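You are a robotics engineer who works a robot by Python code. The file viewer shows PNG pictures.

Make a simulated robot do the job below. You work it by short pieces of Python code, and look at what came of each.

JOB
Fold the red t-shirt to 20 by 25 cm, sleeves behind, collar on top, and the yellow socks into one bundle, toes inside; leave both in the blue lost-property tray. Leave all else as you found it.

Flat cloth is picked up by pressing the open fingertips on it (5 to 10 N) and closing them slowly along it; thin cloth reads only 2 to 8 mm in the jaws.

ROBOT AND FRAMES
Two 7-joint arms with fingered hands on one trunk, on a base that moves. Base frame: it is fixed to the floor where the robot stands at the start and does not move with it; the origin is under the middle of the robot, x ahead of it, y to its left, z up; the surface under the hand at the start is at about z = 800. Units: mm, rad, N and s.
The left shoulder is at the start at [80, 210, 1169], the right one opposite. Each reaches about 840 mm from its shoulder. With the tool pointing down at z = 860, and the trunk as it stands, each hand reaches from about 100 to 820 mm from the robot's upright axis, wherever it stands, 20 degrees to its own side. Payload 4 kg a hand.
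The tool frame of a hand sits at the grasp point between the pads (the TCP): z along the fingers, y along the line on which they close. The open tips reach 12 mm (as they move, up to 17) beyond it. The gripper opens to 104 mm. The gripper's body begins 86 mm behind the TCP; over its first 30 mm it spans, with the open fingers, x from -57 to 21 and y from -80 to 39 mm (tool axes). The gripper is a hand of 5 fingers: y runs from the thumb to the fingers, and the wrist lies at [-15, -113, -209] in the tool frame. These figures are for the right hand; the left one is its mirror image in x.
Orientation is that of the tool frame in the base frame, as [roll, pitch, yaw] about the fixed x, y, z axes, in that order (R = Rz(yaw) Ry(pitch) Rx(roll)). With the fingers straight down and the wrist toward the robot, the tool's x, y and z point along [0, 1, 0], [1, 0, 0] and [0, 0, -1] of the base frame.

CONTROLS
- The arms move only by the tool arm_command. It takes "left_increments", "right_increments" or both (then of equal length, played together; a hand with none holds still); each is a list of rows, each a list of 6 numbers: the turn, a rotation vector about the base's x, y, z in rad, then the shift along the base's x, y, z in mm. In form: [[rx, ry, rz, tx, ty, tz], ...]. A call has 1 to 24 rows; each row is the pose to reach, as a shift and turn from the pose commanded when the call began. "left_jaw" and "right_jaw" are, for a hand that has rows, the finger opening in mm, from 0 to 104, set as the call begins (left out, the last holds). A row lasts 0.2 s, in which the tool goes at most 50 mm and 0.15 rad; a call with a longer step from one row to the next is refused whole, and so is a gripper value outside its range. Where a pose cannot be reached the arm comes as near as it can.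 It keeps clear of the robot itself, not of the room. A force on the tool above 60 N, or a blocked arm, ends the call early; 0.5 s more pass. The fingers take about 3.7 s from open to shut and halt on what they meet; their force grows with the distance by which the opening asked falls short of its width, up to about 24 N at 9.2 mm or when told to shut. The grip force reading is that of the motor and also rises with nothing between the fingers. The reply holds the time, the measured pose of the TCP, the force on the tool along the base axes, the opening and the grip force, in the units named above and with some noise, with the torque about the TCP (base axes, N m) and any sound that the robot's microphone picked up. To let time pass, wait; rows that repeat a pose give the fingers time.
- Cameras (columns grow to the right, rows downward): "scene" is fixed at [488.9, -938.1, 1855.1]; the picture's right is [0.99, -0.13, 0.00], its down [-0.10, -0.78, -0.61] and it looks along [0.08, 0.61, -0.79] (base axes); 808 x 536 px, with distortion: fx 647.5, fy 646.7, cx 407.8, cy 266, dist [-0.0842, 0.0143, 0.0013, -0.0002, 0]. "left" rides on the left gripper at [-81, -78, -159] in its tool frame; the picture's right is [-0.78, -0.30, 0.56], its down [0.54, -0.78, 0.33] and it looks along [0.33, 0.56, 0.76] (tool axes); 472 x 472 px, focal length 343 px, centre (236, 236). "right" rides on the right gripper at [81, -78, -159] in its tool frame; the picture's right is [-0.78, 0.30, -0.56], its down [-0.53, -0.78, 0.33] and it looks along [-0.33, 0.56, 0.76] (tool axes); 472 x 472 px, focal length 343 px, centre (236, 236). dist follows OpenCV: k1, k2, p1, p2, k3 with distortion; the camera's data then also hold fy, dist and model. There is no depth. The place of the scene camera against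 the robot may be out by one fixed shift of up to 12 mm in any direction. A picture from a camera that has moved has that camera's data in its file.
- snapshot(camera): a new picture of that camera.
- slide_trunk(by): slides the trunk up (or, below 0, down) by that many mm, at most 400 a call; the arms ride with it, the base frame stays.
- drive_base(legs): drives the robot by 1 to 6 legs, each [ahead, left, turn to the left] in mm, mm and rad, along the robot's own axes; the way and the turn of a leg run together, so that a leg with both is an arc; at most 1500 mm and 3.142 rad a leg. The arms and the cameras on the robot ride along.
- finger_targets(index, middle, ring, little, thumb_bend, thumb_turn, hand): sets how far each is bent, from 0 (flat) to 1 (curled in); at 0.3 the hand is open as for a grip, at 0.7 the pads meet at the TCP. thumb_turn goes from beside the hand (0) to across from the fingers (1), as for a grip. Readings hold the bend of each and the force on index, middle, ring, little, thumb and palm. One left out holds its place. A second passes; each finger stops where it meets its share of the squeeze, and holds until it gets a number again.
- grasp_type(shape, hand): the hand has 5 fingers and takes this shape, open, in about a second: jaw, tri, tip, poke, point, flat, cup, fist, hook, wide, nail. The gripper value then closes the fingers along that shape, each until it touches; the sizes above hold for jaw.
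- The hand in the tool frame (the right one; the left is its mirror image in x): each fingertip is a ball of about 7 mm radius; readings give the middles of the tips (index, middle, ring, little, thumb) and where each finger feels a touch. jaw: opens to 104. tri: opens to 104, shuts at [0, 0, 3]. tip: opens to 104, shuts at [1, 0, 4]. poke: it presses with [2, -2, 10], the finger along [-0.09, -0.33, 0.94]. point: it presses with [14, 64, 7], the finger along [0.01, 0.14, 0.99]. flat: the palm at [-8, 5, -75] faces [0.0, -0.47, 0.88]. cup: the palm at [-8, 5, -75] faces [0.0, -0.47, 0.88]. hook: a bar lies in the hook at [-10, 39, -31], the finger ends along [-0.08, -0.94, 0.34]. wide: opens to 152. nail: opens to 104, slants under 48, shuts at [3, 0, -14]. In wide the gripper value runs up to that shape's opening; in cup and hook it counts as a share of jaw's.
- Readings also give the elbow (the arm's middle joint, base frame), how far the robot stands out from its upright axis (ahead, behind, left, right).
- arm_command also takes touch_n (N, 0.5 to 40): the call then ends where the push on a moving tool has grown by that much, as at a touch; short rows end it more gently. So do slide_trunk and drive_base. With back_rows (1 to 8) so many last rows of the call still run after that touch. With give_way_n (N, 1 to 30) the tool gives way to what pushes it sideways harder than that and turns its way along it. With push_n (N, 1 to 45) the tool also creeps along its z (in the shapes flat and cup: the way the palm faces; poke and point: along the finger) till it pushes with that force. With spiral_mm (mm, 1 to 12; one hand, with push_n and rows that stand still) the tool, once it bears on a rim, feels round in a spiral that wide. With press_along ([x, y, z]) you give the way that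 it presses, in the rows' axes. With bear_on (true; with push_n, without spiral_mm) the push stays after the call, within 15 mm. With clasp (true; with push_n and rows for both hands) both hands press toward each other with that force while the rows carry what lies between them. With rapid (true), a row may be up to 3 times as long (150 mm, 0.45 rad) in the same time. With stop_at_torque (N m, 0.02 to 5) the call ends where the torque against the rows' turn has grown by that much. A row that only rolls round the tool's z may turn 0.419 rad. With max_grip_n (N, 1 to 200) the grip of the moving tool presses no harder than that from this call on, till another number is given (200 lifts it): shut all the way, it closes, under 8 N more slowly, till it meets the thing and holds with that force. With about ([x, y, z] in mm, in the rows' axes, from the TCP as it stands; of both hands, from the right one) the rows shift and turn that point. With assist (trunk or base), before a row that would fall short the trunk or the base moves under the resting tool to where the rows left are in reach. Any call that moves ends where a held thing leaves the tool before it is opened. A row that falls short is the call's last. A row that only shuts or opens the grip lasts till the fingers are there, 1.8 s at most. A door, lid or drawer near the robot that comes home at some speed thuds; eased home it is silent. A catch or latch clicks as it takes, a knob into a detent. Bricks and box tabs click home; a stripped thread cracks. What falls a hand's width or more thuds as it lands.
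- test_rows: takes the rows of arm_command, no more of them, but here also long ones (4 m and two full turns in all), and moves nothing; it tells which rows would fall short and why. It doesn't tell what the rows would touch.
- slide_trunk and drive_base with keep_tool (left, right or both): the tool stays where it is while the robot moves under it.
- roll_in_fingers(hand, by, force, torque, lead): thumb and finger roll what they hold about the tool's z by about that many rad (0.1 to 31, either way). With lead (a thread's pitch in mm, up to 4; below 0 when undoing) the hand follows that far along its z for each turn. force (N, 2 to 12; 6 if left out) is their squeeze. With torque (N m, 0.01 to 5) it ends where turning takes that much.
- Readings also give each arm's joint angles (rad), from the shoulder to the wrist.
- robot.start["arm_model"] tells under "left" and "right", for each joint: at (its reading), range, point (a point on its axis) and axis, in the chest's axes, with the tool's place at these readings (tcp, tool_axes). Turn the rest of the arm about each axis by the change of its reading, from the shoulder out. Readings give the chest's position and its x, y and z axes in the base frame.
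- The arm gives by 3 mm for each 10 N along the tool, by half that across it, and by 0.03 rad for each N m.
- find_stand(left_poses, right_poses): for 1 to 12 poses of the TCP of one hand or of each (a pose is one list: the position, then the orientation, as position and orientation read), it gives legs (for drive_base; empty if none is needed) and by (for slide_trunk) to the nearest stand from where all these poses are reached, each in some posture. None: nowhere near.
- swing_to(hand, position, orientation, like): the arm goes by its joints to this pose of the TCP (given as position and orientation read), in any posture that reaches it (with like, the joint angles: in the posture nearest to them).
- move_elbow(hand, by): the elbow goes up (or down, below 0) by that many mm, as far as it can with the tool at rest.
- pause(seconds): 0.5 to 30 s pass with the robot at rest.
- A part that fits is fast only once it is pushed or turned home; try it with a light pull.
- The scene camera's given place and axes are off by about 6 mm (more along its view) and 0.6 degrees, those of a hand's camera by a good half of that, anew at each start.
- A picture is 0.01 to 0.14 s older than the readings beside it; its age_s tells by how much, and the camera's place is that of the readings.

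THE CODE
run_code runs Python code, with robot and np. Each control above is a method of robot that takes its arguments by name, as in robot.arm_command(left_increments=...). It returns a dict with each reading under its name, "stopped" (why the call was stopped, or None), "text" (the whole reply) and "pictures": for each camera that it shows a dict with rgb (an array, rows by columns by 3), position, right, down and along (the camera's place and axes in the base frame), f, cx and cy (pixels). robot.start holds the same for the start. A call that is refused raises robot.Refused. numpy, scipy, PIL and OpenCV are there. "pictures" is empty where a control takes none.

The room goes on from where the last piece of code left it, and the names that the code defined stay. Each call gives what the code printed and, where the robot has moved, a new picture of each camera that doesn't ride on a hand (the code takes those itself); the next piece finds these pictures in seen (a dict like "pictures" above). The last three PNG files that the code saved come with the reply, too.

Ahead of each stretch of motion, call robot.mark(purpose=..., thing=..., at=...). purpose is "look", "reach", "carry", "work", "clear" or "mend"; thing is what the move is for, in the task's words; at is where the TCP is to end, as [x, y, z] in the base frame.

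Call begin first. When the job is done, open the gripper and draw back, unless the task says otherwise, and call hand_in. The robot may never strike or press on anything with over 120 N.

Request:
begin()

```text
The code runs in /workdir/runs/start0.
clock: 0.0
left_position: [556.3, 222.5, 970.2]
left_orientation: [-3.142, 0.0, 1.571]
left_force: [0.0, 0.0, 0.0]
left_wrist_torque: [0.0, 0.0, 0.0]
left_width: 103.6
left_grasp_force: 0.1
left_shape: jaw
left_bend: [0.3, 0.3, 0.3, 0.3, 0.3, 0.97]
left_finger forces: [0.0, 0.1, 0.0, 0.0, 0.0, 0.0]
left_fingertips: [[-6.5, 58.3, 3.1], [10.8, 59.2, 4.2], [27.1, 60.0, -0.4], [43.8, 57.2, -18.8], [-0.3, -59.7, 2.2]]
left_joint angles: [0.585, 0.881, -0.695, 1.719, 0.466, -1.717, 0.333]
left_elbow: [258.0, 343.0, 966.0]
right_position: [486.6, -322.8, 990.2]
right_orientation: [-3.142, 0.0, 1.571]
right_force: [0.0, 0.0, 0.0]
right_wrist_torque: [0.0, 0.0, 0.0]
right_width: 103.6
right_grasp_force: 0.0
right_shape: jaw
right_bend: [0.3, 0.3, 0.3, 0.3, 0.3, 0.97]
right_finger forces: [0.1, 0.0, 0.0, 0.0, 0.0, 0.1]
right_fingertips: [[5.8, 57.4, 3.1], [-11.8, 59.2, 4.5], [-28.0, 59.1, -0.3], [-42.6, 57.4, -19.0], [0.0, -58.7, 2.2]]
right_joint angles: [1.101, 0.984, -0.892, 1.892, 0.836, -1.691, 0.281]
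right_elbow: [176.0, -434.0, 992.0]
trunk travel left (down, up): [-544.0, 296.0]
robot x, y, heading: [-2.0, 2.8, -0.001]
stands out: [630.0, 270.0, 410.0, 510.0]
chest position: [3.0, -0.5, 1168.5]
chest axes: [[1.0, 0.0, -0.0026], [0.0, 1.0, 0.0004], [0.0026, -0.0004, 1.0]]
at 0 s; pictures: scene
```

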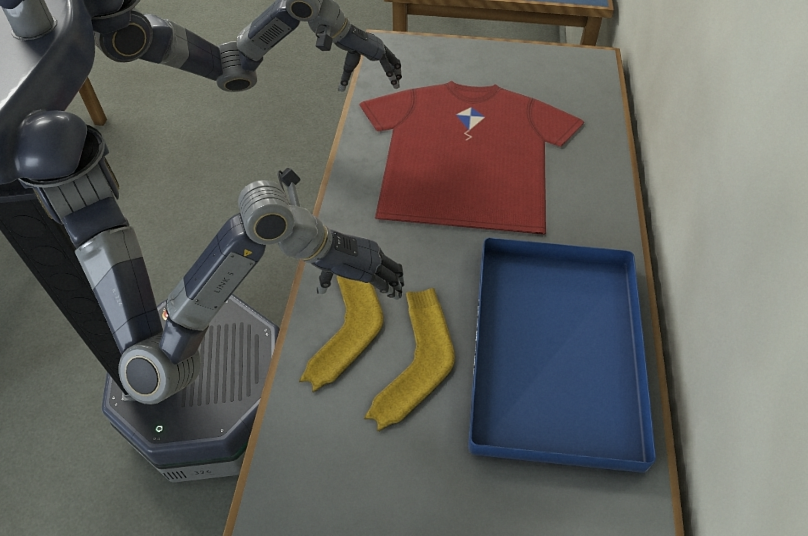

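```python
import numpy as np, cv2
from PIL import Image
print(robot.start.keys())
P={}
for c in ['scene','left','right']:
    r=robot.snapshot(camera=c)
    P[c]=r['pictures'][c]
    print(c,{k:v for k,v in P[c].items() if k!='rgb'})
Image.fromarray(P['scene']['rgb']).resize((1616,1072),Image.LANCZOS).save('s.png')
Image.fromarray(P['left']['rgb']).resize((944,944),Image.LANCZOS).save('l.png')
Image.fromarray(P['right']['rgb']).resize((944,944),Image.LANCZOS).save('r.png')
print(robot.start['arm_model'])
```

```text
dict_keys(['stopped', 'text', 'clock', 'left_position', 'left_orientation', 'left_force', 'left_wrist_torque', 'left_width', 'left_grasp_force', 'left_shape', 'left_bend', 'left_finger forces', 'left_fingertips', 'left_joint angles', 'left_elbow', 'right_position', 'right_orientation', 'right_force', 'right_wrist_torque', 'right_width', 'right_grasp_force', 'right_shape', 'right_bend', 'right_finger forces', 'right_fingertips', 'right_joint angles', 'right_elbow', 'trunk travel left (down, up)', 'robot x, y, heading', 'stands out', 'chest position', 'chest axes', 'pictures', 'arm_model'])
scene {'position': array([ 488.9, -938.1, 1855.1]), 'right': array([ 0.9913, -0.1315,  0.    ]), 'down': array([-0.1038, -0.7821, -0.6144]), 'along': array([ 0.0808,  0.6091, -0.789 ]), 'f': 647.5, 'cx': 407.8, 'cy': 266.0, 'fy': 646.7, 'dist': array([-0.0842,  0.0143,  0.0013, -0.0002,  0.    ]), 'model': 'radial', 'age_s': 0.043}
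left {'position': array([ 477.1,  141.4, 1128.4]), 'right': array([-0.2961, -0.7761, -0.5568]), 'down': array([-0.7788,  0.5337, -0.3296]), 'along': array([ 0.553 ,  0.3361, -0.7624]), 'f': 343.4, 'cx': 236.0, 'cy': 236.0, 'age_s': 0.022}
right {'position': array([ 407.8, -241.4, 1147.8]), 'right': array([ 0.2988, -0.776 ,  0.5555]), 'down': array([-0.7765, -0.5361, -0.331 ]), 'along': array([ 0.5547, -0.3324, -0.7628]), 'f': 343.4, 'cx': 236.0, 'cy': 236.0, 'age_s': 0.031}
{'left': {'at': [0.58416, 0.88087, -0.69464, 1.7195, 0.466, -1.7174, 0.33353], 'range': [[-1.8675, 1.8675], [-1.15192, 2.16421], [-2.56563, 2.56563], [0.03491, 2.56563], [-2.86234, 2.86234], [-2.00713, 2.00713], [-3.00197, 3.00197]], 'point': [[76.8, 210.5, 70.2], [77.0, 210.4, 0.2], [135.1, 248.7, -56.9], [255.3, 343.3, -202.2], [303.2, 304.5, -125.9], [437.0, 238.4, 13.2], [479.3, 238.4, -42.5]], 'axis': [[-0.0026, 0.0004, 1.0], [0.5515, -0.8342, 0.0017], [-0.645, -0.4251, 0.635], [0.0851, -0.8658, -0.4932], [-0.6555, 0.3241, -0.6821], [-0.2612, -0.9448, -0.1979], [-0.6052, 0.0005, 0.796]], 'slides': [False, False, False, False, False, False, False], 'tcp': [551.3, 223.3, -195.5], 'tool_axes': [[0.0005, 1.0, -0.0003], [1.0, -0.0005, 0.0043], [0.0043, -0.0003, -1.0]]}, 'right': {'at': [1.10095, 0.98367, -0.89117, 1.89264, 0.83601, -1.69122, 0.28047], 'range': [[-1.8675, 1.8675], [-1.15192, 2.16421], [-2.56563, 2.56563], [0.03491, 2.56563], [-2.86234, 2.86234], [-2.00713, 2.00713], [-3.00197, 3.00197]], 'point': [[76.8, -209.5, 70.4], [77.0, -209.6, 0.4], [111.1, -276.4, -49.4], [173.5, -433.1, -176.0], [226.9, -393.0, -104.2], [366.9, -336.9, 33.2], [409.3, -337.0, -22.5]], 'axis': [[0.0026, -0.0004, -1.0], [-0.8916, -0.4527, -0.0021], [0.3783, -0.7425, -0.5527], [-0.367, -0.6685, 0.6468], [0.6865, 0.2746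, 0.6733], [0.2197, -0.961, 0.1679], [0.6057, -0.0005, -0.7957]], 'slides': [False, False, False, False, False, False, False], 'tcp': [481.4, -322.1, -175.5], 'tool_axes': [[0.0006, 1.0, -0.0002], [1.0, -0.0006, 0.0049], [0.0049, -0.0002, -1.0]]}}
at 0 s; pictures: s.png, l.png, r.png
```

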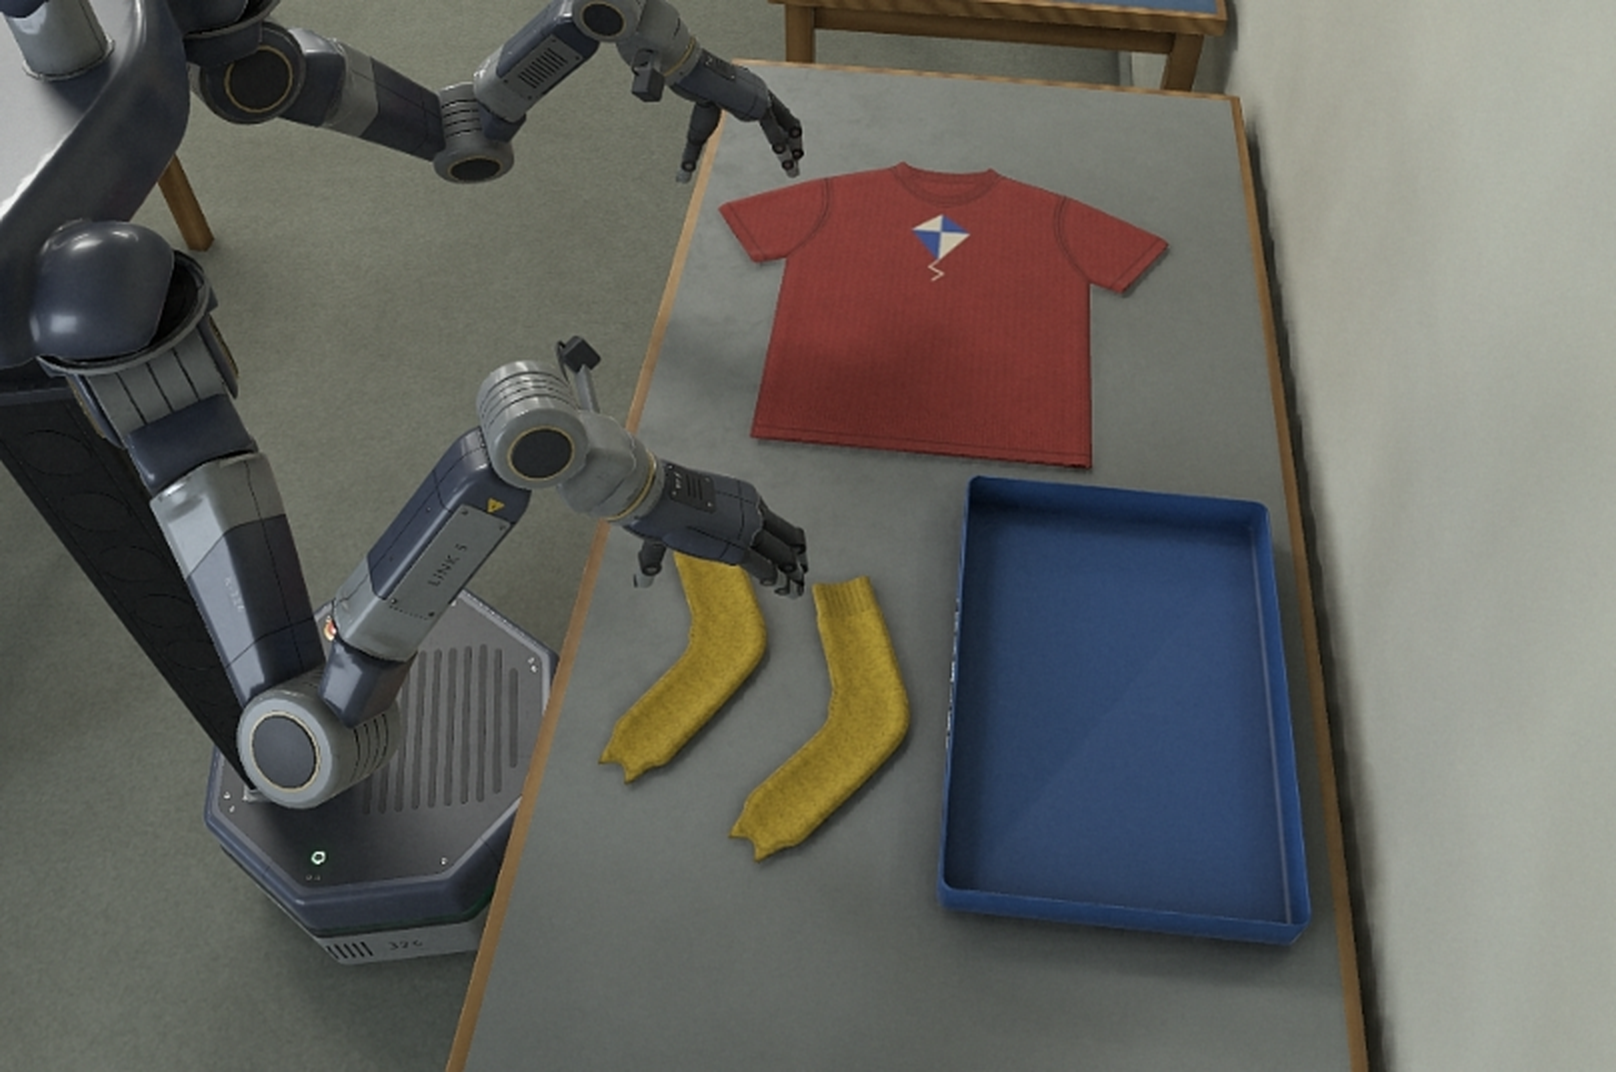

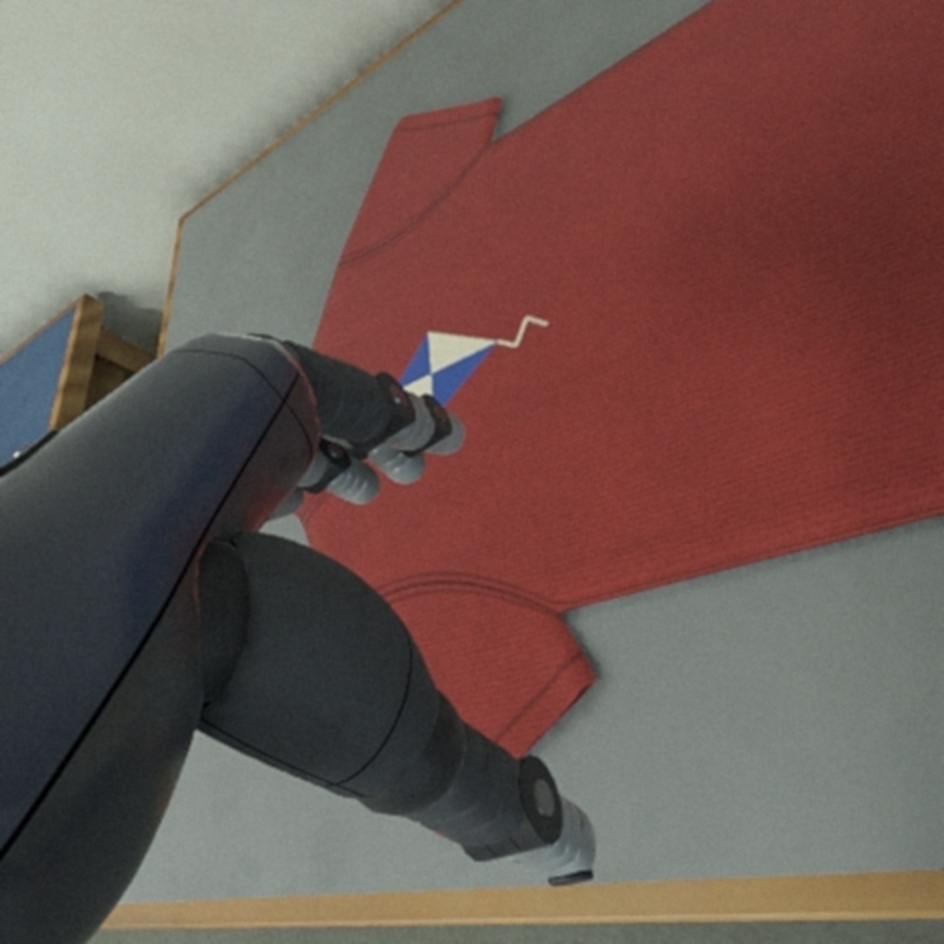

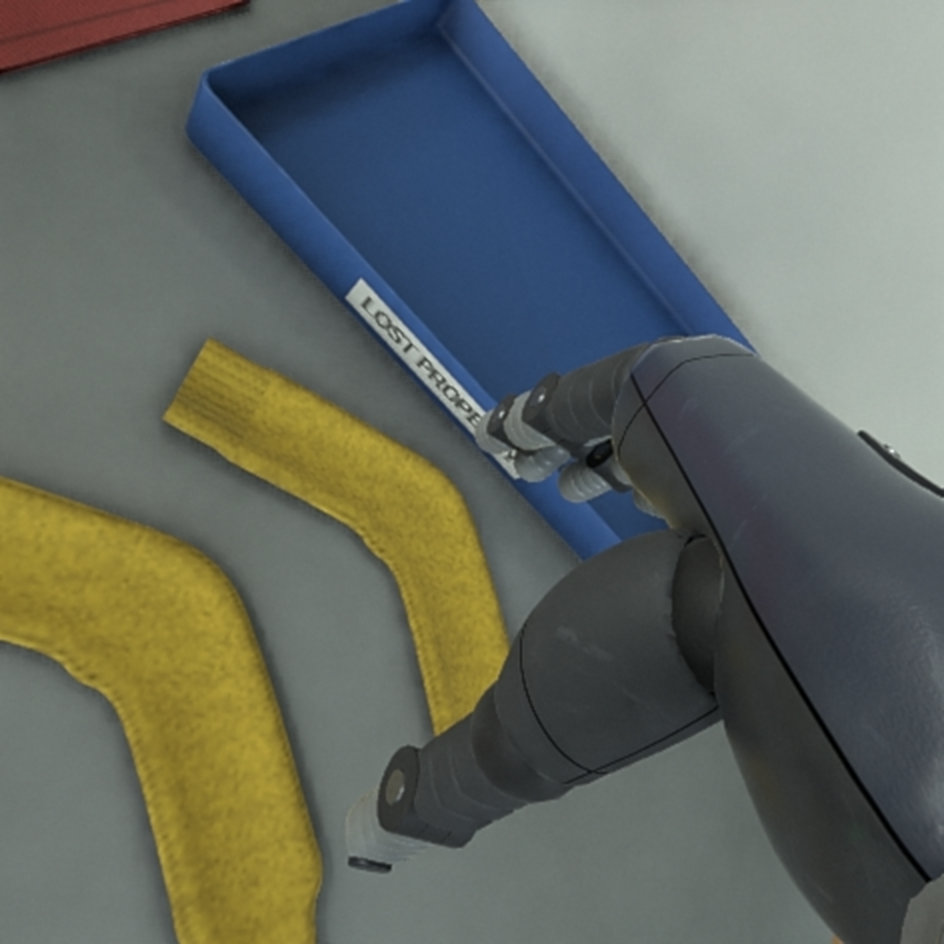

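```python
def ray(p,u,v):
    if 'dist' in p:
        K=np.array([[p['f'],0,p['cx']],[0,p['fy'],p['cy']],[0,0,1]])
        x,y=cv2.undistortPoints(np.array([[[u,v]]],float),K,np.array(p['dist']))[0,0]
    else:
        x=(u-p['cx'])/p['f'];y=(v-p['cy'])/p['f']
    return x*p['right']+y*p['down']+p['along']
def unp(p,u,v,z=800):
    d=ray(p,u,v);t=(z-p['position'][2])/d[2]
    return p['position']+t*d
def proj(p,X):
    X=np.asarray(X,float)-p['position']
    x=X@p['right'];y=X@p['down'];z=X@p['along']
    x=x/z;y=y/z
    if 'dist' in p:
        k1,k2,p1,p2,k3=p['dist'];r2=x*x+y*y;f=1+k1*r2+k2*r2*r2+k3*r2**3
        xd=x*f+2*p1*x*y+p2*(r2+2*x*x);yd=y*f+p1*(r2+2*y*y)+2*p2*x*y
        u=xd*p['f']+p['cx'];v=yd*p['fy']+p['cy']
    else:
        u=x*p['f']+p['cx'];v=y*p['f']+p['cy']
    u=np.where(z>0,u,-1e4)
    return np.stack([u,v],-1)
def ortho(p,x0=300,x1=1150,y0=-700,y1=700,z=800,s=1.0,grid=50,name=None):
    # picture: right = +x, up = +y
    xs=np.arange(x0,x1,1/s);ys=np.arange(y1,y0,-1/s)
    X,Y=np.meshgrid(xs,ys)
    uv=proj(p,np.stack([X,Y,np.full_like(X,z)],-1)).astype(np.float32)
    im=cv2.remap(p['rgb'],uv[...,0],uv[...,1],cv2.INTER_CUBIC).copy()
    if grid:
        ov=im.copy()
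        for x in range(int(np.ceil(x0/grid)*grid),int(x1),grid):
            c=int((x-x0)*s);cv2.line(ov,(c,0),(c,im.shape[0]),(255,255,255),1)
        for y in range(int(np.ceil(y0/grid)*grid),int(y1),grid):
            c=int((y1-y)*s);cv2.line(ov,(0,c),(im.shape[1],c),(255,255,255),1)
        im=cv2.addWeighted(ov,.25,im,.75,0)
        for x in range(int(np.ceil(x0/grid)*grid),int(x1),grid):
            cv2.putText(im,str(x),(int((x-x0)*s)+2,12),0,.4,(255,255,0),1)
        for y in range(int(np.ceil(y0/grid)*grid),int(y1),grid):
            cv2.putText(im,str(y),(2,int((y1-y)*s)-2),0,.4,(255,255,0),1)
    if name: Image.fromarray(im).save(name)
    return im
ortho(P['scene'],name='o.png')
ortho(P['left'],350,1150,-100,650,name='ol.png')
ortho(P['right'],350,1150,-650,100,name='or.png')
S=P['scene']
for n,(u,v) in dict(hemL=(752,436),hemR=(1092,467),pitL=(785,259),pitR=(1090,285),slL1=(720,208),slL2=(753,262),slR1=(1168,244),slR2=(1123,292),shL=(829,178),shR=(1066,196),colL=(902,162),colR=(994,169),tab1=(735,60),tab2=(1240,97),tab3=(446,1070),tab4=(1368,1070)).items():
    print(n,unp(S,u/2-.25,v/2-.25).round())
```

```text
hemL [545.  19. 800.]
hemR [904. -74. 800.]
pitL [615. 309. 800.]
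pitR [980. 214. 800.]
slL1 [544. 421. 800.]
slL2 [575. 309. 800.]
slR1 [1100.  278.  800.]
slR2 [1017.  196.  800.]
shL [692. 465. 800.]
shR [995. 389. 800.]
colL [794. 488. 800.]
colR [914. 457. 800.]
tab1 [595. 766. 800.]
tab2 [1306.  585.  800.]
tab3 [ 235. -620.  800.]
tab4 [ 962. -720.  800.]
at 0 s; pictures: o.png, ol.png, or.png
```

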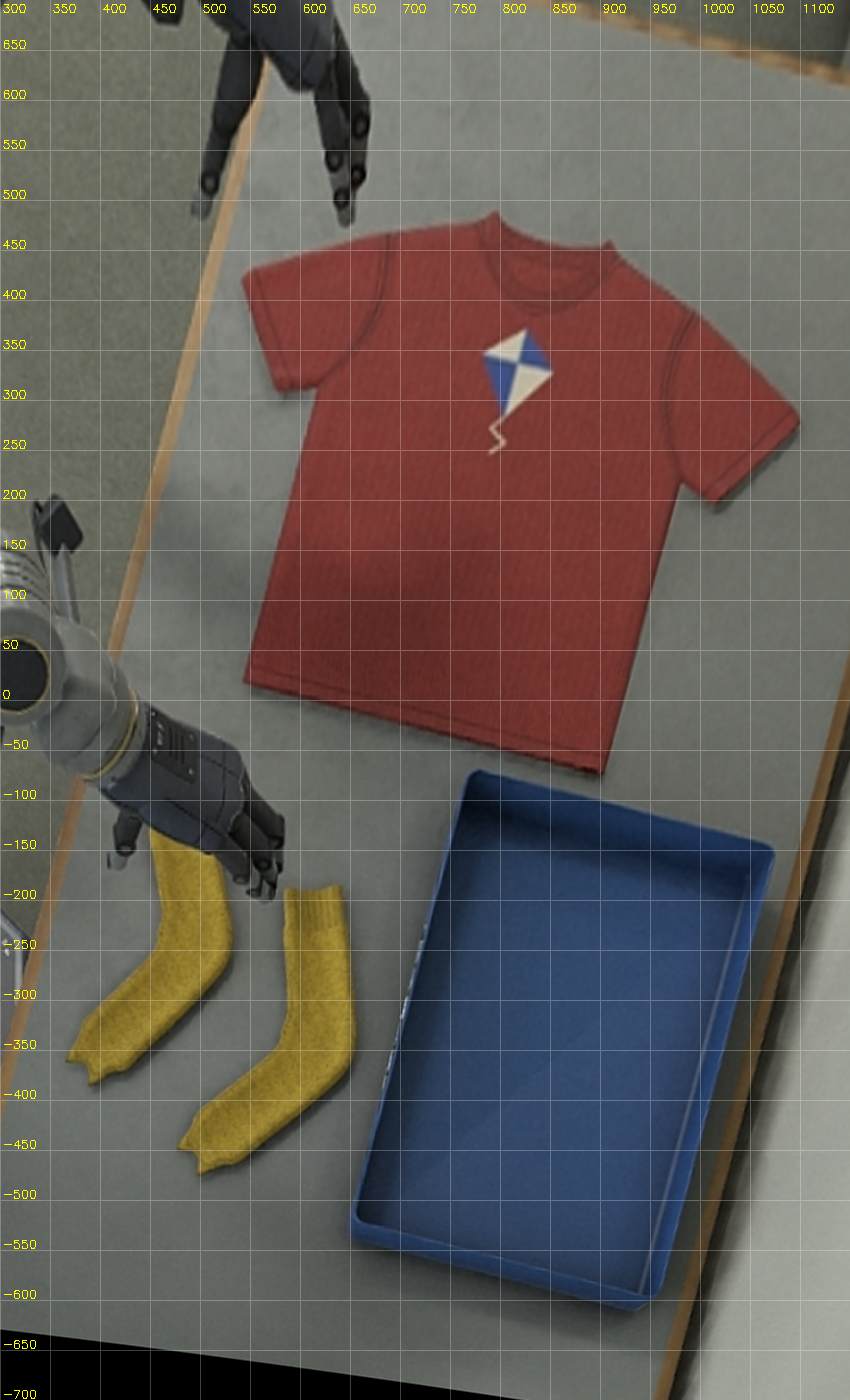

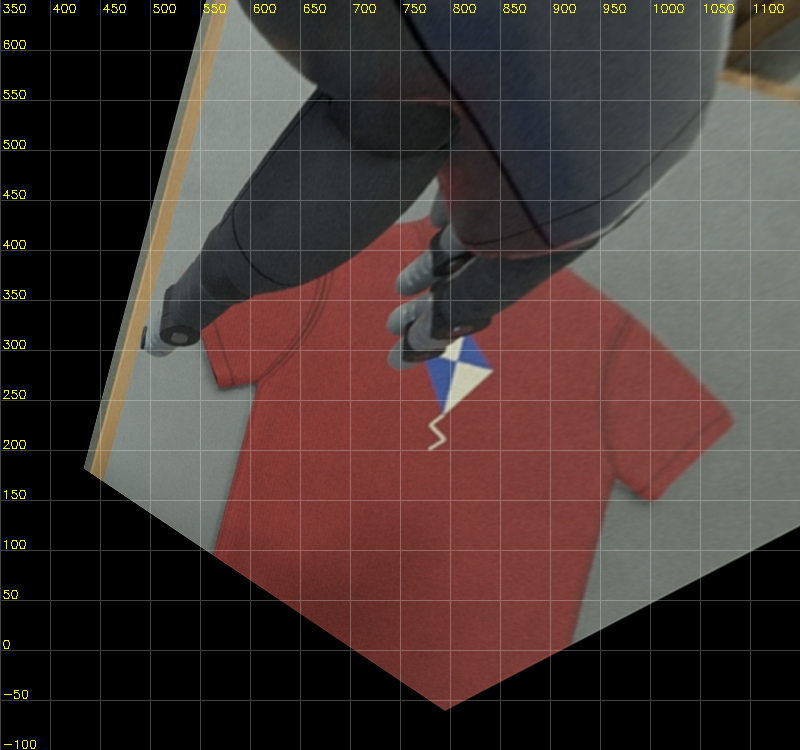

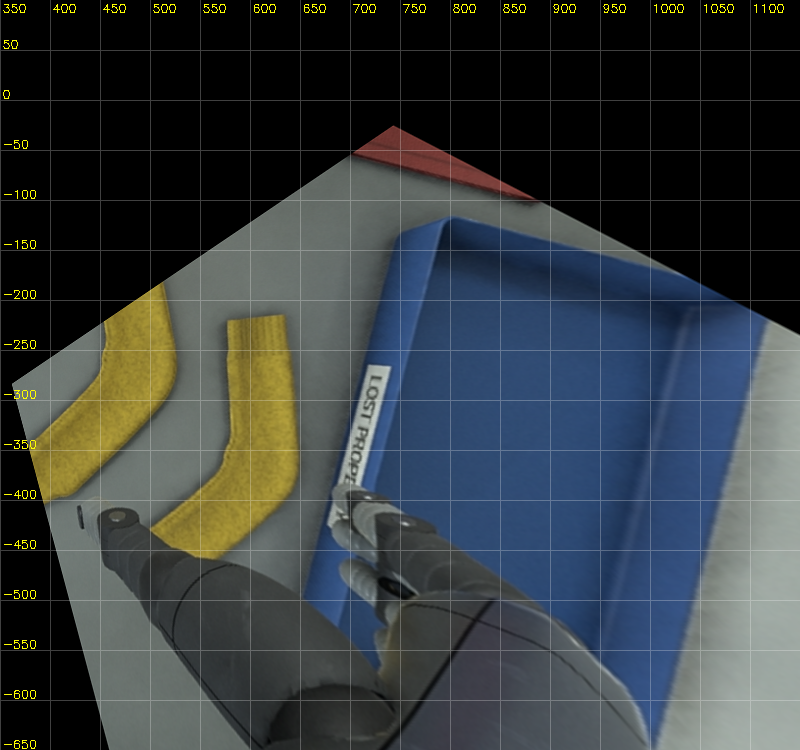

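```python
from scipy.spatial.transform import Rotation as Rot
def Rm(o): return Rot.from_euler('xyz',o).as_matrix()
def crop(p,u0,v0,u1,v1,s=5,name=None,pts=None,step=10):
    im=np.array(Image.fromarray(p['rgb'][v0:v1,u0:u1]).resize(((u1-u0)*s,(v1-v0)*s),Image.BICUBIC))
    for u in range((u0+step-1)//step*step,u1,step):
        c=int((u-u0+.5)*s);cv2.line(im,(c,0),(c,6),(255,255,0),1)
        if u%(2*step)==0: cv2.putText(im,str(u),(c-10,18),0,.4,(255,255,0),1)
    for v in range((v0+step-1)//step*step,v1,step):
        c=int((v-v0+.5)*s);cv2.line(im,(0,c),(6,c),(255,255,0),1)
        if v%(2*step)==0: cv2.putText(im,str(v),(8,c+4),0,.4,(255,255,0),1)
    if pts is not None:
        for u,v in pts: cv2.circle(im,(int((u-u0+.5)*s),int((v-v0+.5)*s)),3,(0,255,0),-1)
    if name: Image.fromarray(im).save(name)
    return im
st=robot.start
tips={h:np.array(st[h+'_position'])+np.array(st[h+'_fingertips'])@Rm(st[h+'_orientation']).T for h in['left','right']}
print(tips)
for h in tips: print(proj(S,tips[h]).round(1), proj(P[h],tips[h]).round(1))
crop(S,320,40,600,170,5,'a.png',proj(S,tips['left']))
crop(S,290,230,510,440,5,'b.png',proj(S,tips['right']))
```

```text
{'left': array([[614.6025806 , 216.01187454, 967.12374855],
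       [615.49950504, 233.31205758, 966.02411526],
       [616.2943113 , 249.6122198 , 970.62444075],
       [613.48341507, 266.31164764, 989.02329865],
       [496.60096346, 222.1878409 , 967.9756816 ]]), 'right': array([[ 544.00007552, -316.98830902,  987.12338194],
       [ 545.80423026, -334.58794193,  985.72411528],
       [ 545.70557452, -350.78796236,  990.52407415],
       [ 544.00093094, -365.38830985, 1009.22338011],
       [ 427.90090225, -322.81195543,  987.97608895]])}
[[395.4  97.8]
 [394.9  93.4]
 [394.4  87.2]
 [392.1  76. ]
 [341.6 100.3]] [[222.5 214.4]
 [203.5 228.3]
 [181.1 238. ]
 [144.3 245.8]
 [280.7 409.2]]
[[391.4 291.3]
 [393.8 300.4]
 [394.8 306.8]
 [394.7 307.9]
 [321.1 301.5]] [[251.5 217.5]
 [270.9 230.7]
 [293.1 241.3]
 [328.5 246.2]
 [194.  409.6]]
at 0 s; pictures: a.png, b.png
```

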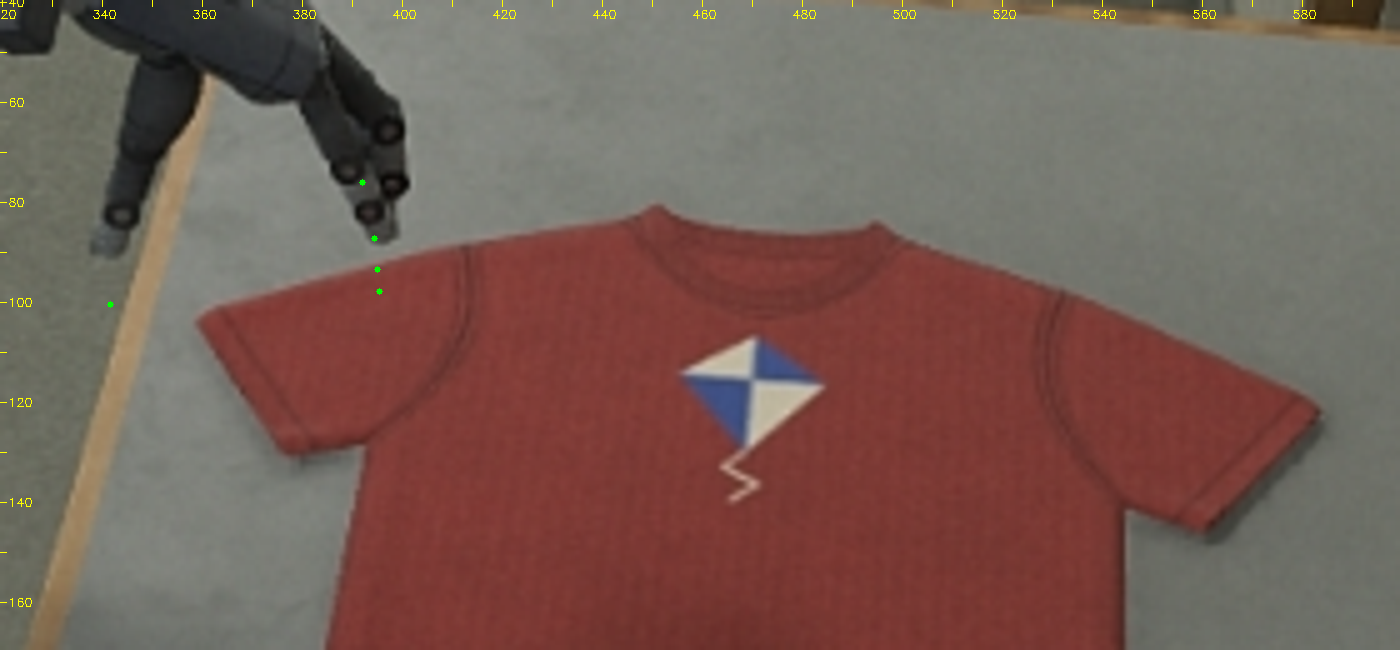

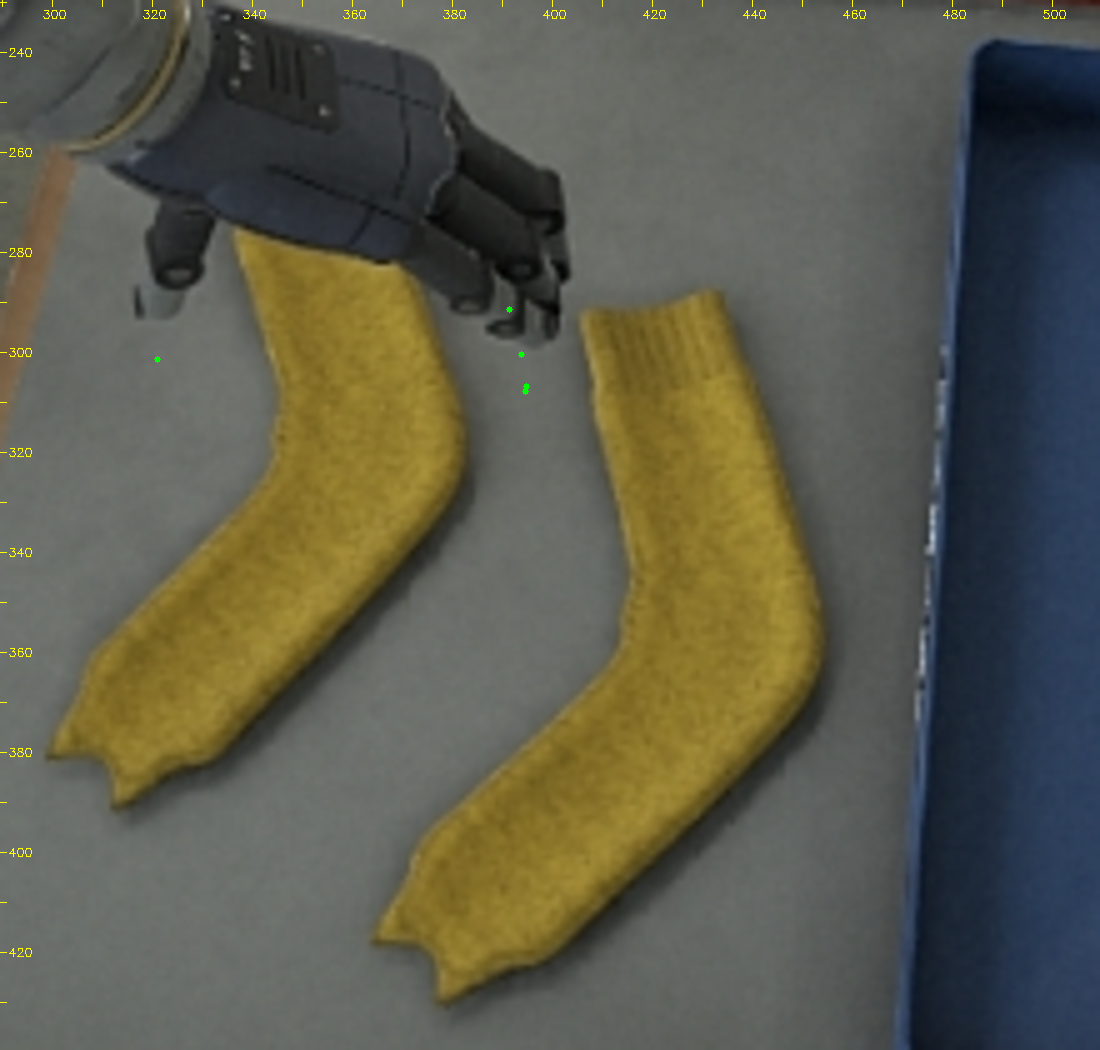

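```python
from scipy.optimize import least_squares
def adj(p,d):
    q=dict(p);R=Rot.from_rotvec(d[3:6]).as_matrix()
    q['position']=p['position']+d[:3]
    for k in['right','down','along']: q[k]=R@p[k]
    return q
corL=[((548,323),(465.2,139.8)),((430,333),(484.5,116.7)),((431,373),(470,115.4)),((497,342),(468.3,129.5)),((565,613),(392.3,128.3)),((596,679),(376.5,130.3)),((495,141),(544.5,141.2)),((501,97),(561,146)),((402,117),(583.5,121.8))]
corR=[((211,339),(433.5,288)),((163,419),(406,291.8))]
known=[(tips['left'][4],(341,87.5)),(tips['left'][0],(395.5,85.3)),(tips['right'][4],(321.5,289.3)),(tips['right'][2],(397,295))]
def res(x):
    s=adj(S,x[:6]);l=adj(P['left'],x[6:12]);r=adj(P['right'],x[12:18]);z=x[18]
    o=[]
    for cam,cor in((l,corL),(r,corR)):
        for a,b in cor:
            X=unp(cam,a[0]/2-.25,a[1]/2-.25,z);o+=list((proj(s,X)-b)/0.8)
    X=unp(l,91-.25,109.5-.25,z-5);o+=list((proj(s,X)-(619.8,48.3))/1.5)
    for X,b in known:o+=list((proj(s,X)-b)/1.5)
    o+=list(x[:3]/9)+list(x[3:6]/0.010)+list(x[6:9]/2.5)+list(x[9:12]/.005)+list(x[12:15]/2.5)+list(x[15:18]/.005)+[(z-805)/15]
    return np.array(o)
f=least_squares(res,np.r_[np.zeros(18),805],x_scale=[1,1,1,.001,.001,.001]*3+[1])
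np.set_printoptions(suppress=True,precision=3,linewidth=150)
print(f.x,f.fun.round(1))
DS=f.x[:6]
Sc=adj(S,DS)
ortho(Sc,name='o.png',z=f.x[18])
```

```text
[  1.383  -2.599  -6.264  -0.013   0.007  -0.001   0.881  -0.311  -0.813   0.004  -0.003  -0.002   1.091   0.077   0.331   0.     -0.002  -0.001
 804.679] [ 0.7 -0.2 -0.4 -0.2  0.6 -0.5  0.4 -0.1 -1.   0.1 -0.2 -0.  -1.4  0.4  0.4  0.2  1.2  0.1  0.2 -0.8 -0.4  0.9 -1.5  0.2  0.7  0.5  0.5  0.1  0.5
  0.1 -0.6 -0.3  0.2 -0.3 -0.7 -1.3  0.7 -0.1  0.4 -0.1 -0.3  0.8 -0.7 -0.4  0.4  0.   0.1  0.  -0.3 -0.1 -0. ]
at 0 s; pictures: o.png
```

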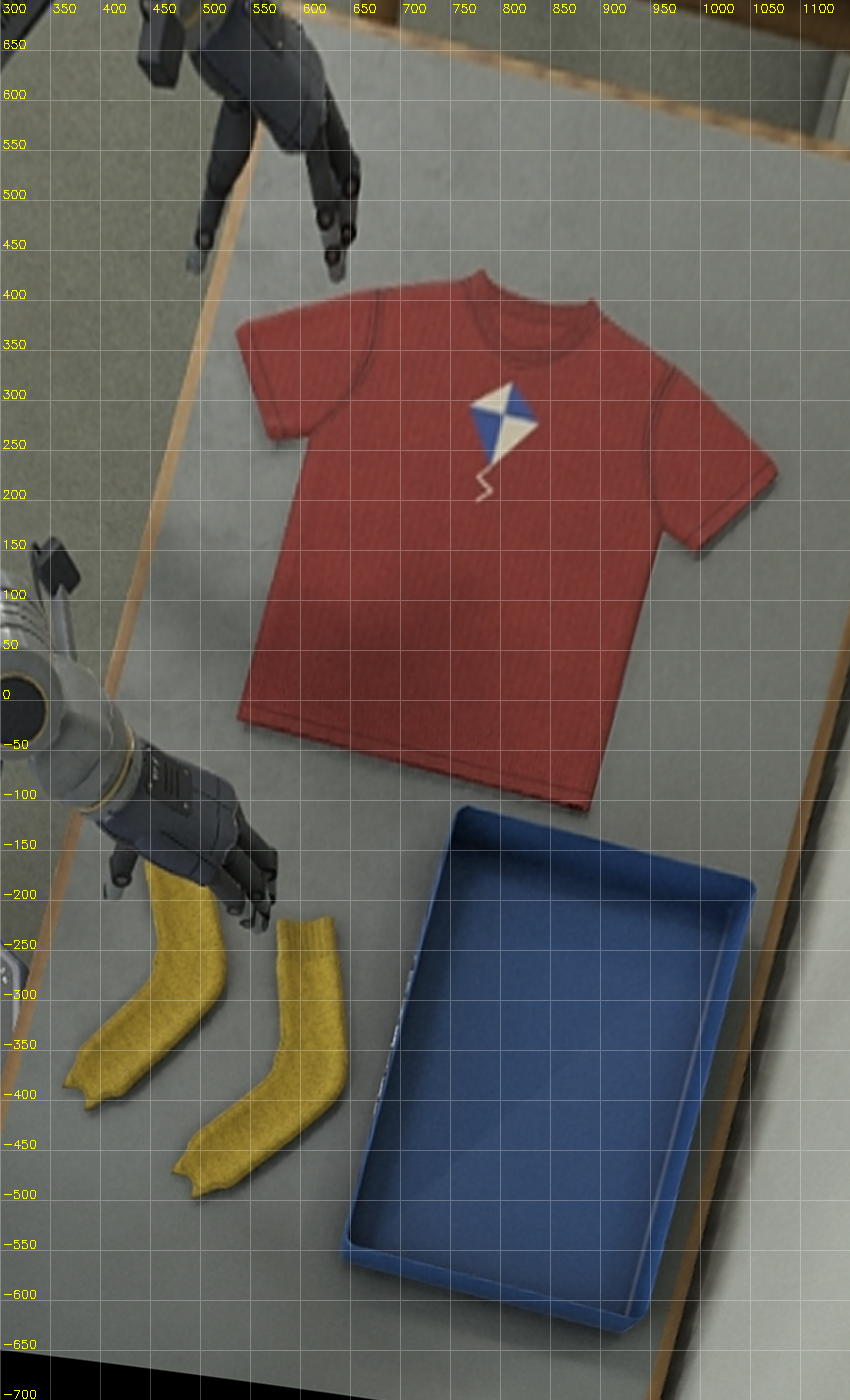

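```python
a=unp(Sc,*(np.array((752,436))/2-.25),804);b=unp(Sc,*(np.array((1092,467))/2-.25),804)
e1=unp(Sc,367.3,29.8,800);e2=unp(Sc,222.8,534.8,800)
print('hem ang',np.degrees(np.arctan2(*(b-a)[[1,0]])),'edge ang',np.degrees(np.arctan2(*(e1-e2)[[1,0]]))-90)
TH=np.radians(-14.5)
RT=Rot.from_euler('z',TH).as_matrix()
def T2B(p): return np.asarray(p,float)@RT.T
def B2T(p): return np.asarray(p,float)@RT
def orthoT(p,u0=350,u1=1150,v0=-450,v1=700,z=804,s=1.0,grid=50,name=None,pts=None):
    xs=np.arange(u0,u1,1/s);ys=np.arange(v1,v0,-1/s)
    X,Y=np.meshgrid(xs,ys)
    uv=proj(p,T2B(np.stack([X,Y,np.full_like(X,z)],-1))).astype(np.float32)
    im=cv2.remap(p['rgb'],uv[...,0],uv[...,1],cv2.INTER_CUBIC).copy()
    if grid:
        ov=im.copy()
        gx=range(int(np.ceil(u0/grid)*grid),int(u1),grid);gy=range(int(np.ceil(v0/grid)*grid),int(v1),grid)
        for x in gx:
            c=int((x-u0)*s);cv2.line(ov,(c,0),(c,im.shape[0]),(255,255,255),1)
        for y in gy:
            c=int((v1-y)*s);cv2.line(ov,(0,c),(im.shape[1],c),(255,255,255),1)
        im=cv2.addWeighted(ov,.22,im,.78,0)
        for x in gx: cv2.putText(im,str(x),(int((x-u0)*s)+2,12),0,.4,(255,255,0),1)
        for y in gy: cv2.putText(im,str(y),(2,int((v1-y)*s)-2),0,.4,(255,255,0),1)
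    if pts is not None:
        for q in pts: cv2.circle(im,(int((q[0]-u0)*s),int((v1-q[1])*s)),4,(0,255,0),-1)
    if name: Image.fromarray(im).save(name)
    return im
orthoT(Sc,380,1050,60,680,s=1.6,name='o.png')
for n,(u,v) in dict(hemL=(752,436),hemR=(1092,467),pitL=(785,257),pitR=(1090,283),slL1=(718,208),slL2=(753,262),slR1=(1168,244),slR2=(1123,292),shL=(827,178),shR=(1066,196),colL=(902,162),colR=(991,169),tab1=(735,60),tab2=(1240,97),tab3=(446,1070),tab4=(1368,1070)).items():
    print(n,B2T(unp(Sc,u/2-.25,v/2-.25,804)).round())
# tray
Rc=adj(P['right'],f.x[12:18]);Lc=adj(P['left'],f.x[6:12])
for z in(800,840,850,860):
    print(z,[B2T(unp(Sc,u/2-.25,v/2-.25,z)).round()[:2] for u,v in((971,475),(1268,503),(1310,928),(939,888))],B2T(unp(Rc,103,36,z)).round())
print('tray foot',B2T(unp(Rc,93.5,66,800)).round(),B2T(unp(Sc,470.5,454,800)).round())
for z in (200,250,300):
    print(z,[unp(Sc,u,v,z).round()[:2] for u,v in((232,296),(278,326),(103,410),(160,465),(122,397))])
for x in (900,1000,1100,1200,1300):
    q=T2B([x,0,830]);print(x,robot.find_stand(right_poses=[list(q)+[np.pi,0,np.pi/2+TH]]))
```

```text
hem ang -14.668526333392416 edge ang -14.845030455602554
hemL [526. 118. 804.]
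hemR [889. 117. 804.]
pitL [522. 409. 804.]
pitR [890. 406. 804.]
slL1 [426. 492. 804.]
slL2 [485. 395. 804.]
slR1 [987. 490. 804.]
slR2 [929. 395. 804.]
shL [555. 568. 804.]
shR [861. 568. 804.]
colL [648. 612. 804.]
colR [764. 612. 804.]
tab1 [394. 822. 804.]
tab2 [1104.  821.  804.]
tab3 [ 386. -561.  804.]
tab4 [1104. -479.  804.]
800 [array([762.,  94.]), array([1073.,   93.]), array([1070., -365.]), array([ 758., -363.])] [809.  88. 800.]
840 [array([760.,  60.]), array([1059.,   59.]), array([1056., -381.]), array([ 756., -379.])] [768.  63. 840.]
850 [array([760.,  52.]), array([1055.,   51.]), array([1053., -385.]), array([ 756., -383.])] [758.  57. 850.]
860 [array([759.,  43.]), array([1052.,   42.]), array([1049., -389.]), array([ 755., -387.])] [748.  51. 860.]
tray foot [762.  58. 800.] [ 761. -381.  800.]
200 [array([ 90., 256.]), array([232., 127.]), array([-263.,  -86.]), array([ -87., -266.]), array([-214.,  -52.])]
250 [array([102., 220.]), array([239.,  94.]), array([-240., -112.]), array([ -70., -287.]), array([-192.,  -79.])]
300 [array([114., 183.]), array([247.,  62.]), array([-217., -138.]), array([ -52., -307.]), array([-171., -106.])]
900 {'stopped': None, 'text': 'legs: [[225.0, 0.0, 0.0]]\nby: 0.0', 'legs': [[225.0, 0.0, 0.0]], 'by': 0.0, 'pictures': {}}
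1000 {'stopped': None, 'text': 'legs: [[300.0, 0.0, 0.0]]\nby: -100.0', 'legs': [[300.0, 0.0, 0.0]], 'by': -100.0, 'pictures': {}}
1100 {'stopped': None, 'text': 'legs: [[375.0, 0.0, 0.0], [0.0, 0.0, 0.262]]\nby: 0.0', 'legs': [[375.0, 0.0, 0.0], [0.0, 0.0, 0.262]], 'by': 0.0, 'pictures': {}}
1200 {'stopped': None, 'text': 'legs: [[375.0, -75.0, 0.0], [0.0, 0.0, 0.262]]\nby: -100.0', 'legs': [[375.0, -75.0, 0.0], [0.0, 0.0, 0.262]], 'by': -100.0, 'pictures': {}}
1300 {'stopped': None, 'text': 'legs: None\nby: None', 'legs': None, 'by': None, 'pictures': {}}
at 0 s; pictures: scene, o.png
```

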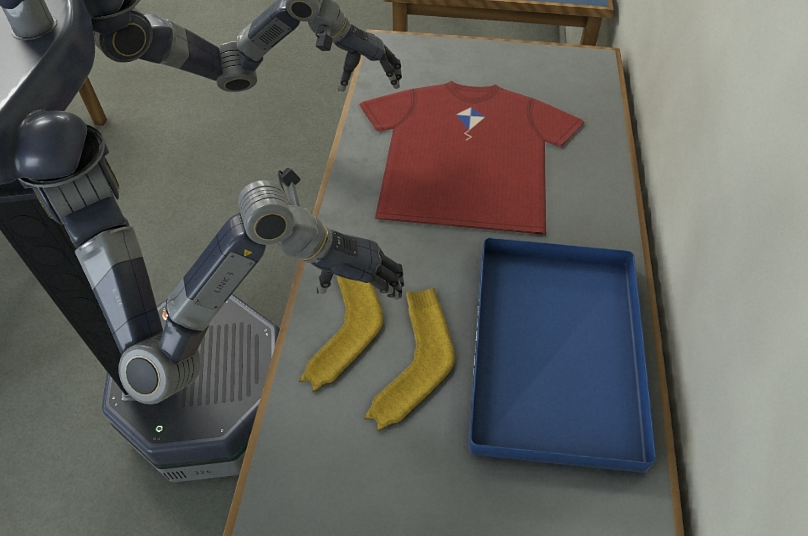

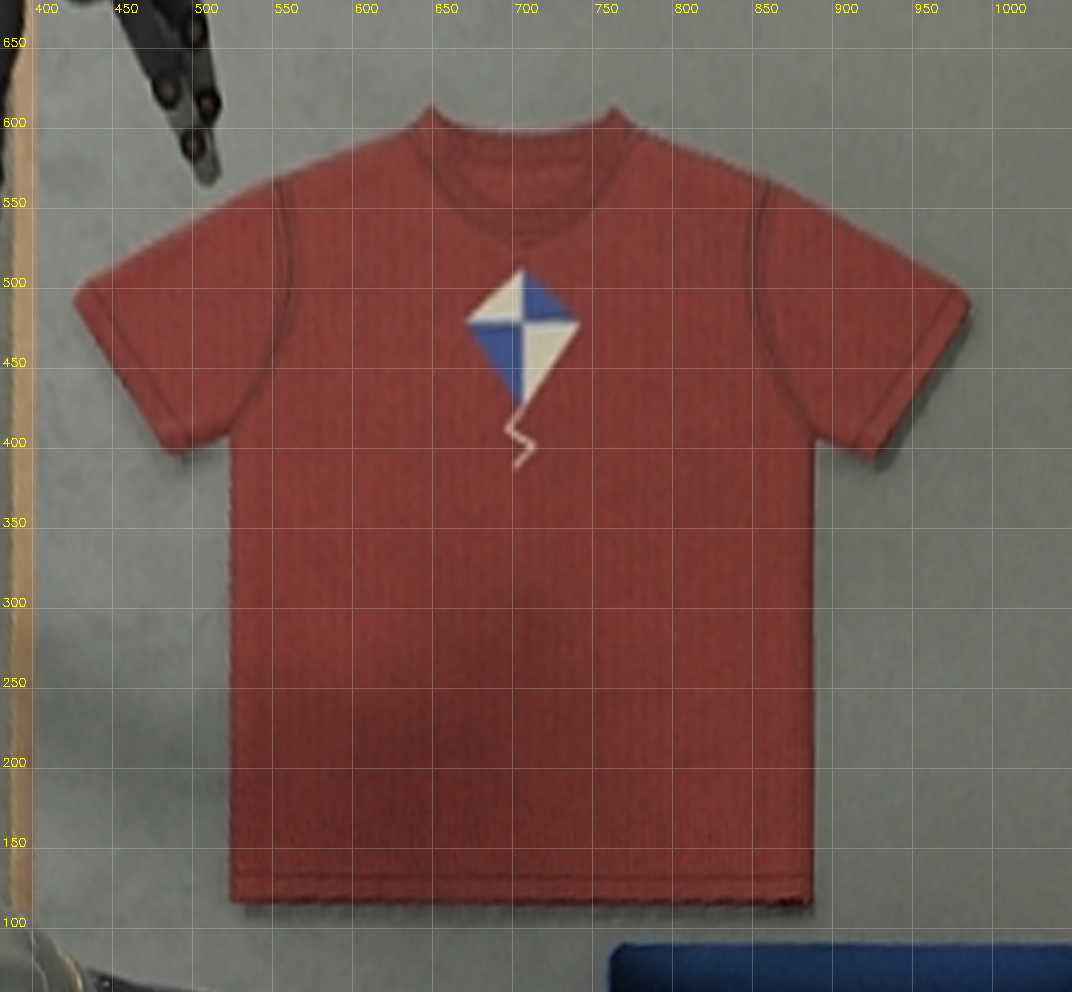

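```python
def avg(c,n=6):
    ps=[robot.snapshot(camera=c)['pictures'][c] for _ in range(n)]
    q=dict(ps[-1]);q['rgb']=np.mean([p['rgb'] for p in ps],0).astype(np.uint8);return q
s2=avg('scene');l2=avg('left');r2=avg('right')
def gam(p,g=.7):
    q=dict(p);q['rgb']=(255*(p['rgb']/255.)**g).astype(np.uint8);return q
a=crop(gam(s2),440,100,600,245,6)
b=crop(gam(l2),230,270,375,415,6)
Image.fromarray(np.hstack([a,b])).save('a.png')
crop(gam(r2),0,0,160,230,5,'b.png')
AM=robot.start['arm_model']
def fk(h,q,full=False):
    m=AM[h];R=np.eye(3);t=np.zeros(3);pts=[]
    for i in range(7):
        p=np.array(m['point'][i]);ax=np.array(m['axis'][i]);ax=ax/np.linalg.norm(ax)
        pts.append(R@p+t)
        Ri=Rot.from_rotvec(ax*(q[i]-m['at'][i])).as_matrix()
        t=t+R@(p-Ri@p);R=R@Ri
    p=R@np.array(m['tcp'])+t;Rt=R@np.array(m['tool_axes']).T
    return (p,Rt,pts) if full else (p,Rt)
for h in['left','right']:
    p,R=fk(h,st[h+'_joint angles']);print(np.array(st['chest position'])+np.array(st['chest axes']).T@p,st[h+'_position'])
    print(fk(h,np.array(AM[h]['at'])+[0,0,0,.3,0,0,0])[0])
```

```text
[553.878 223.289 971.555] [556.3, 222.5, 970.2]
[ 519.354  180.488 -125.856]
[ 484.004 -322.569  991.423] [486.6, -322.8, 990.2]
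[ 449.395 -262.568 -132.131]
at 0 s; pictures: a.png, b.png
```

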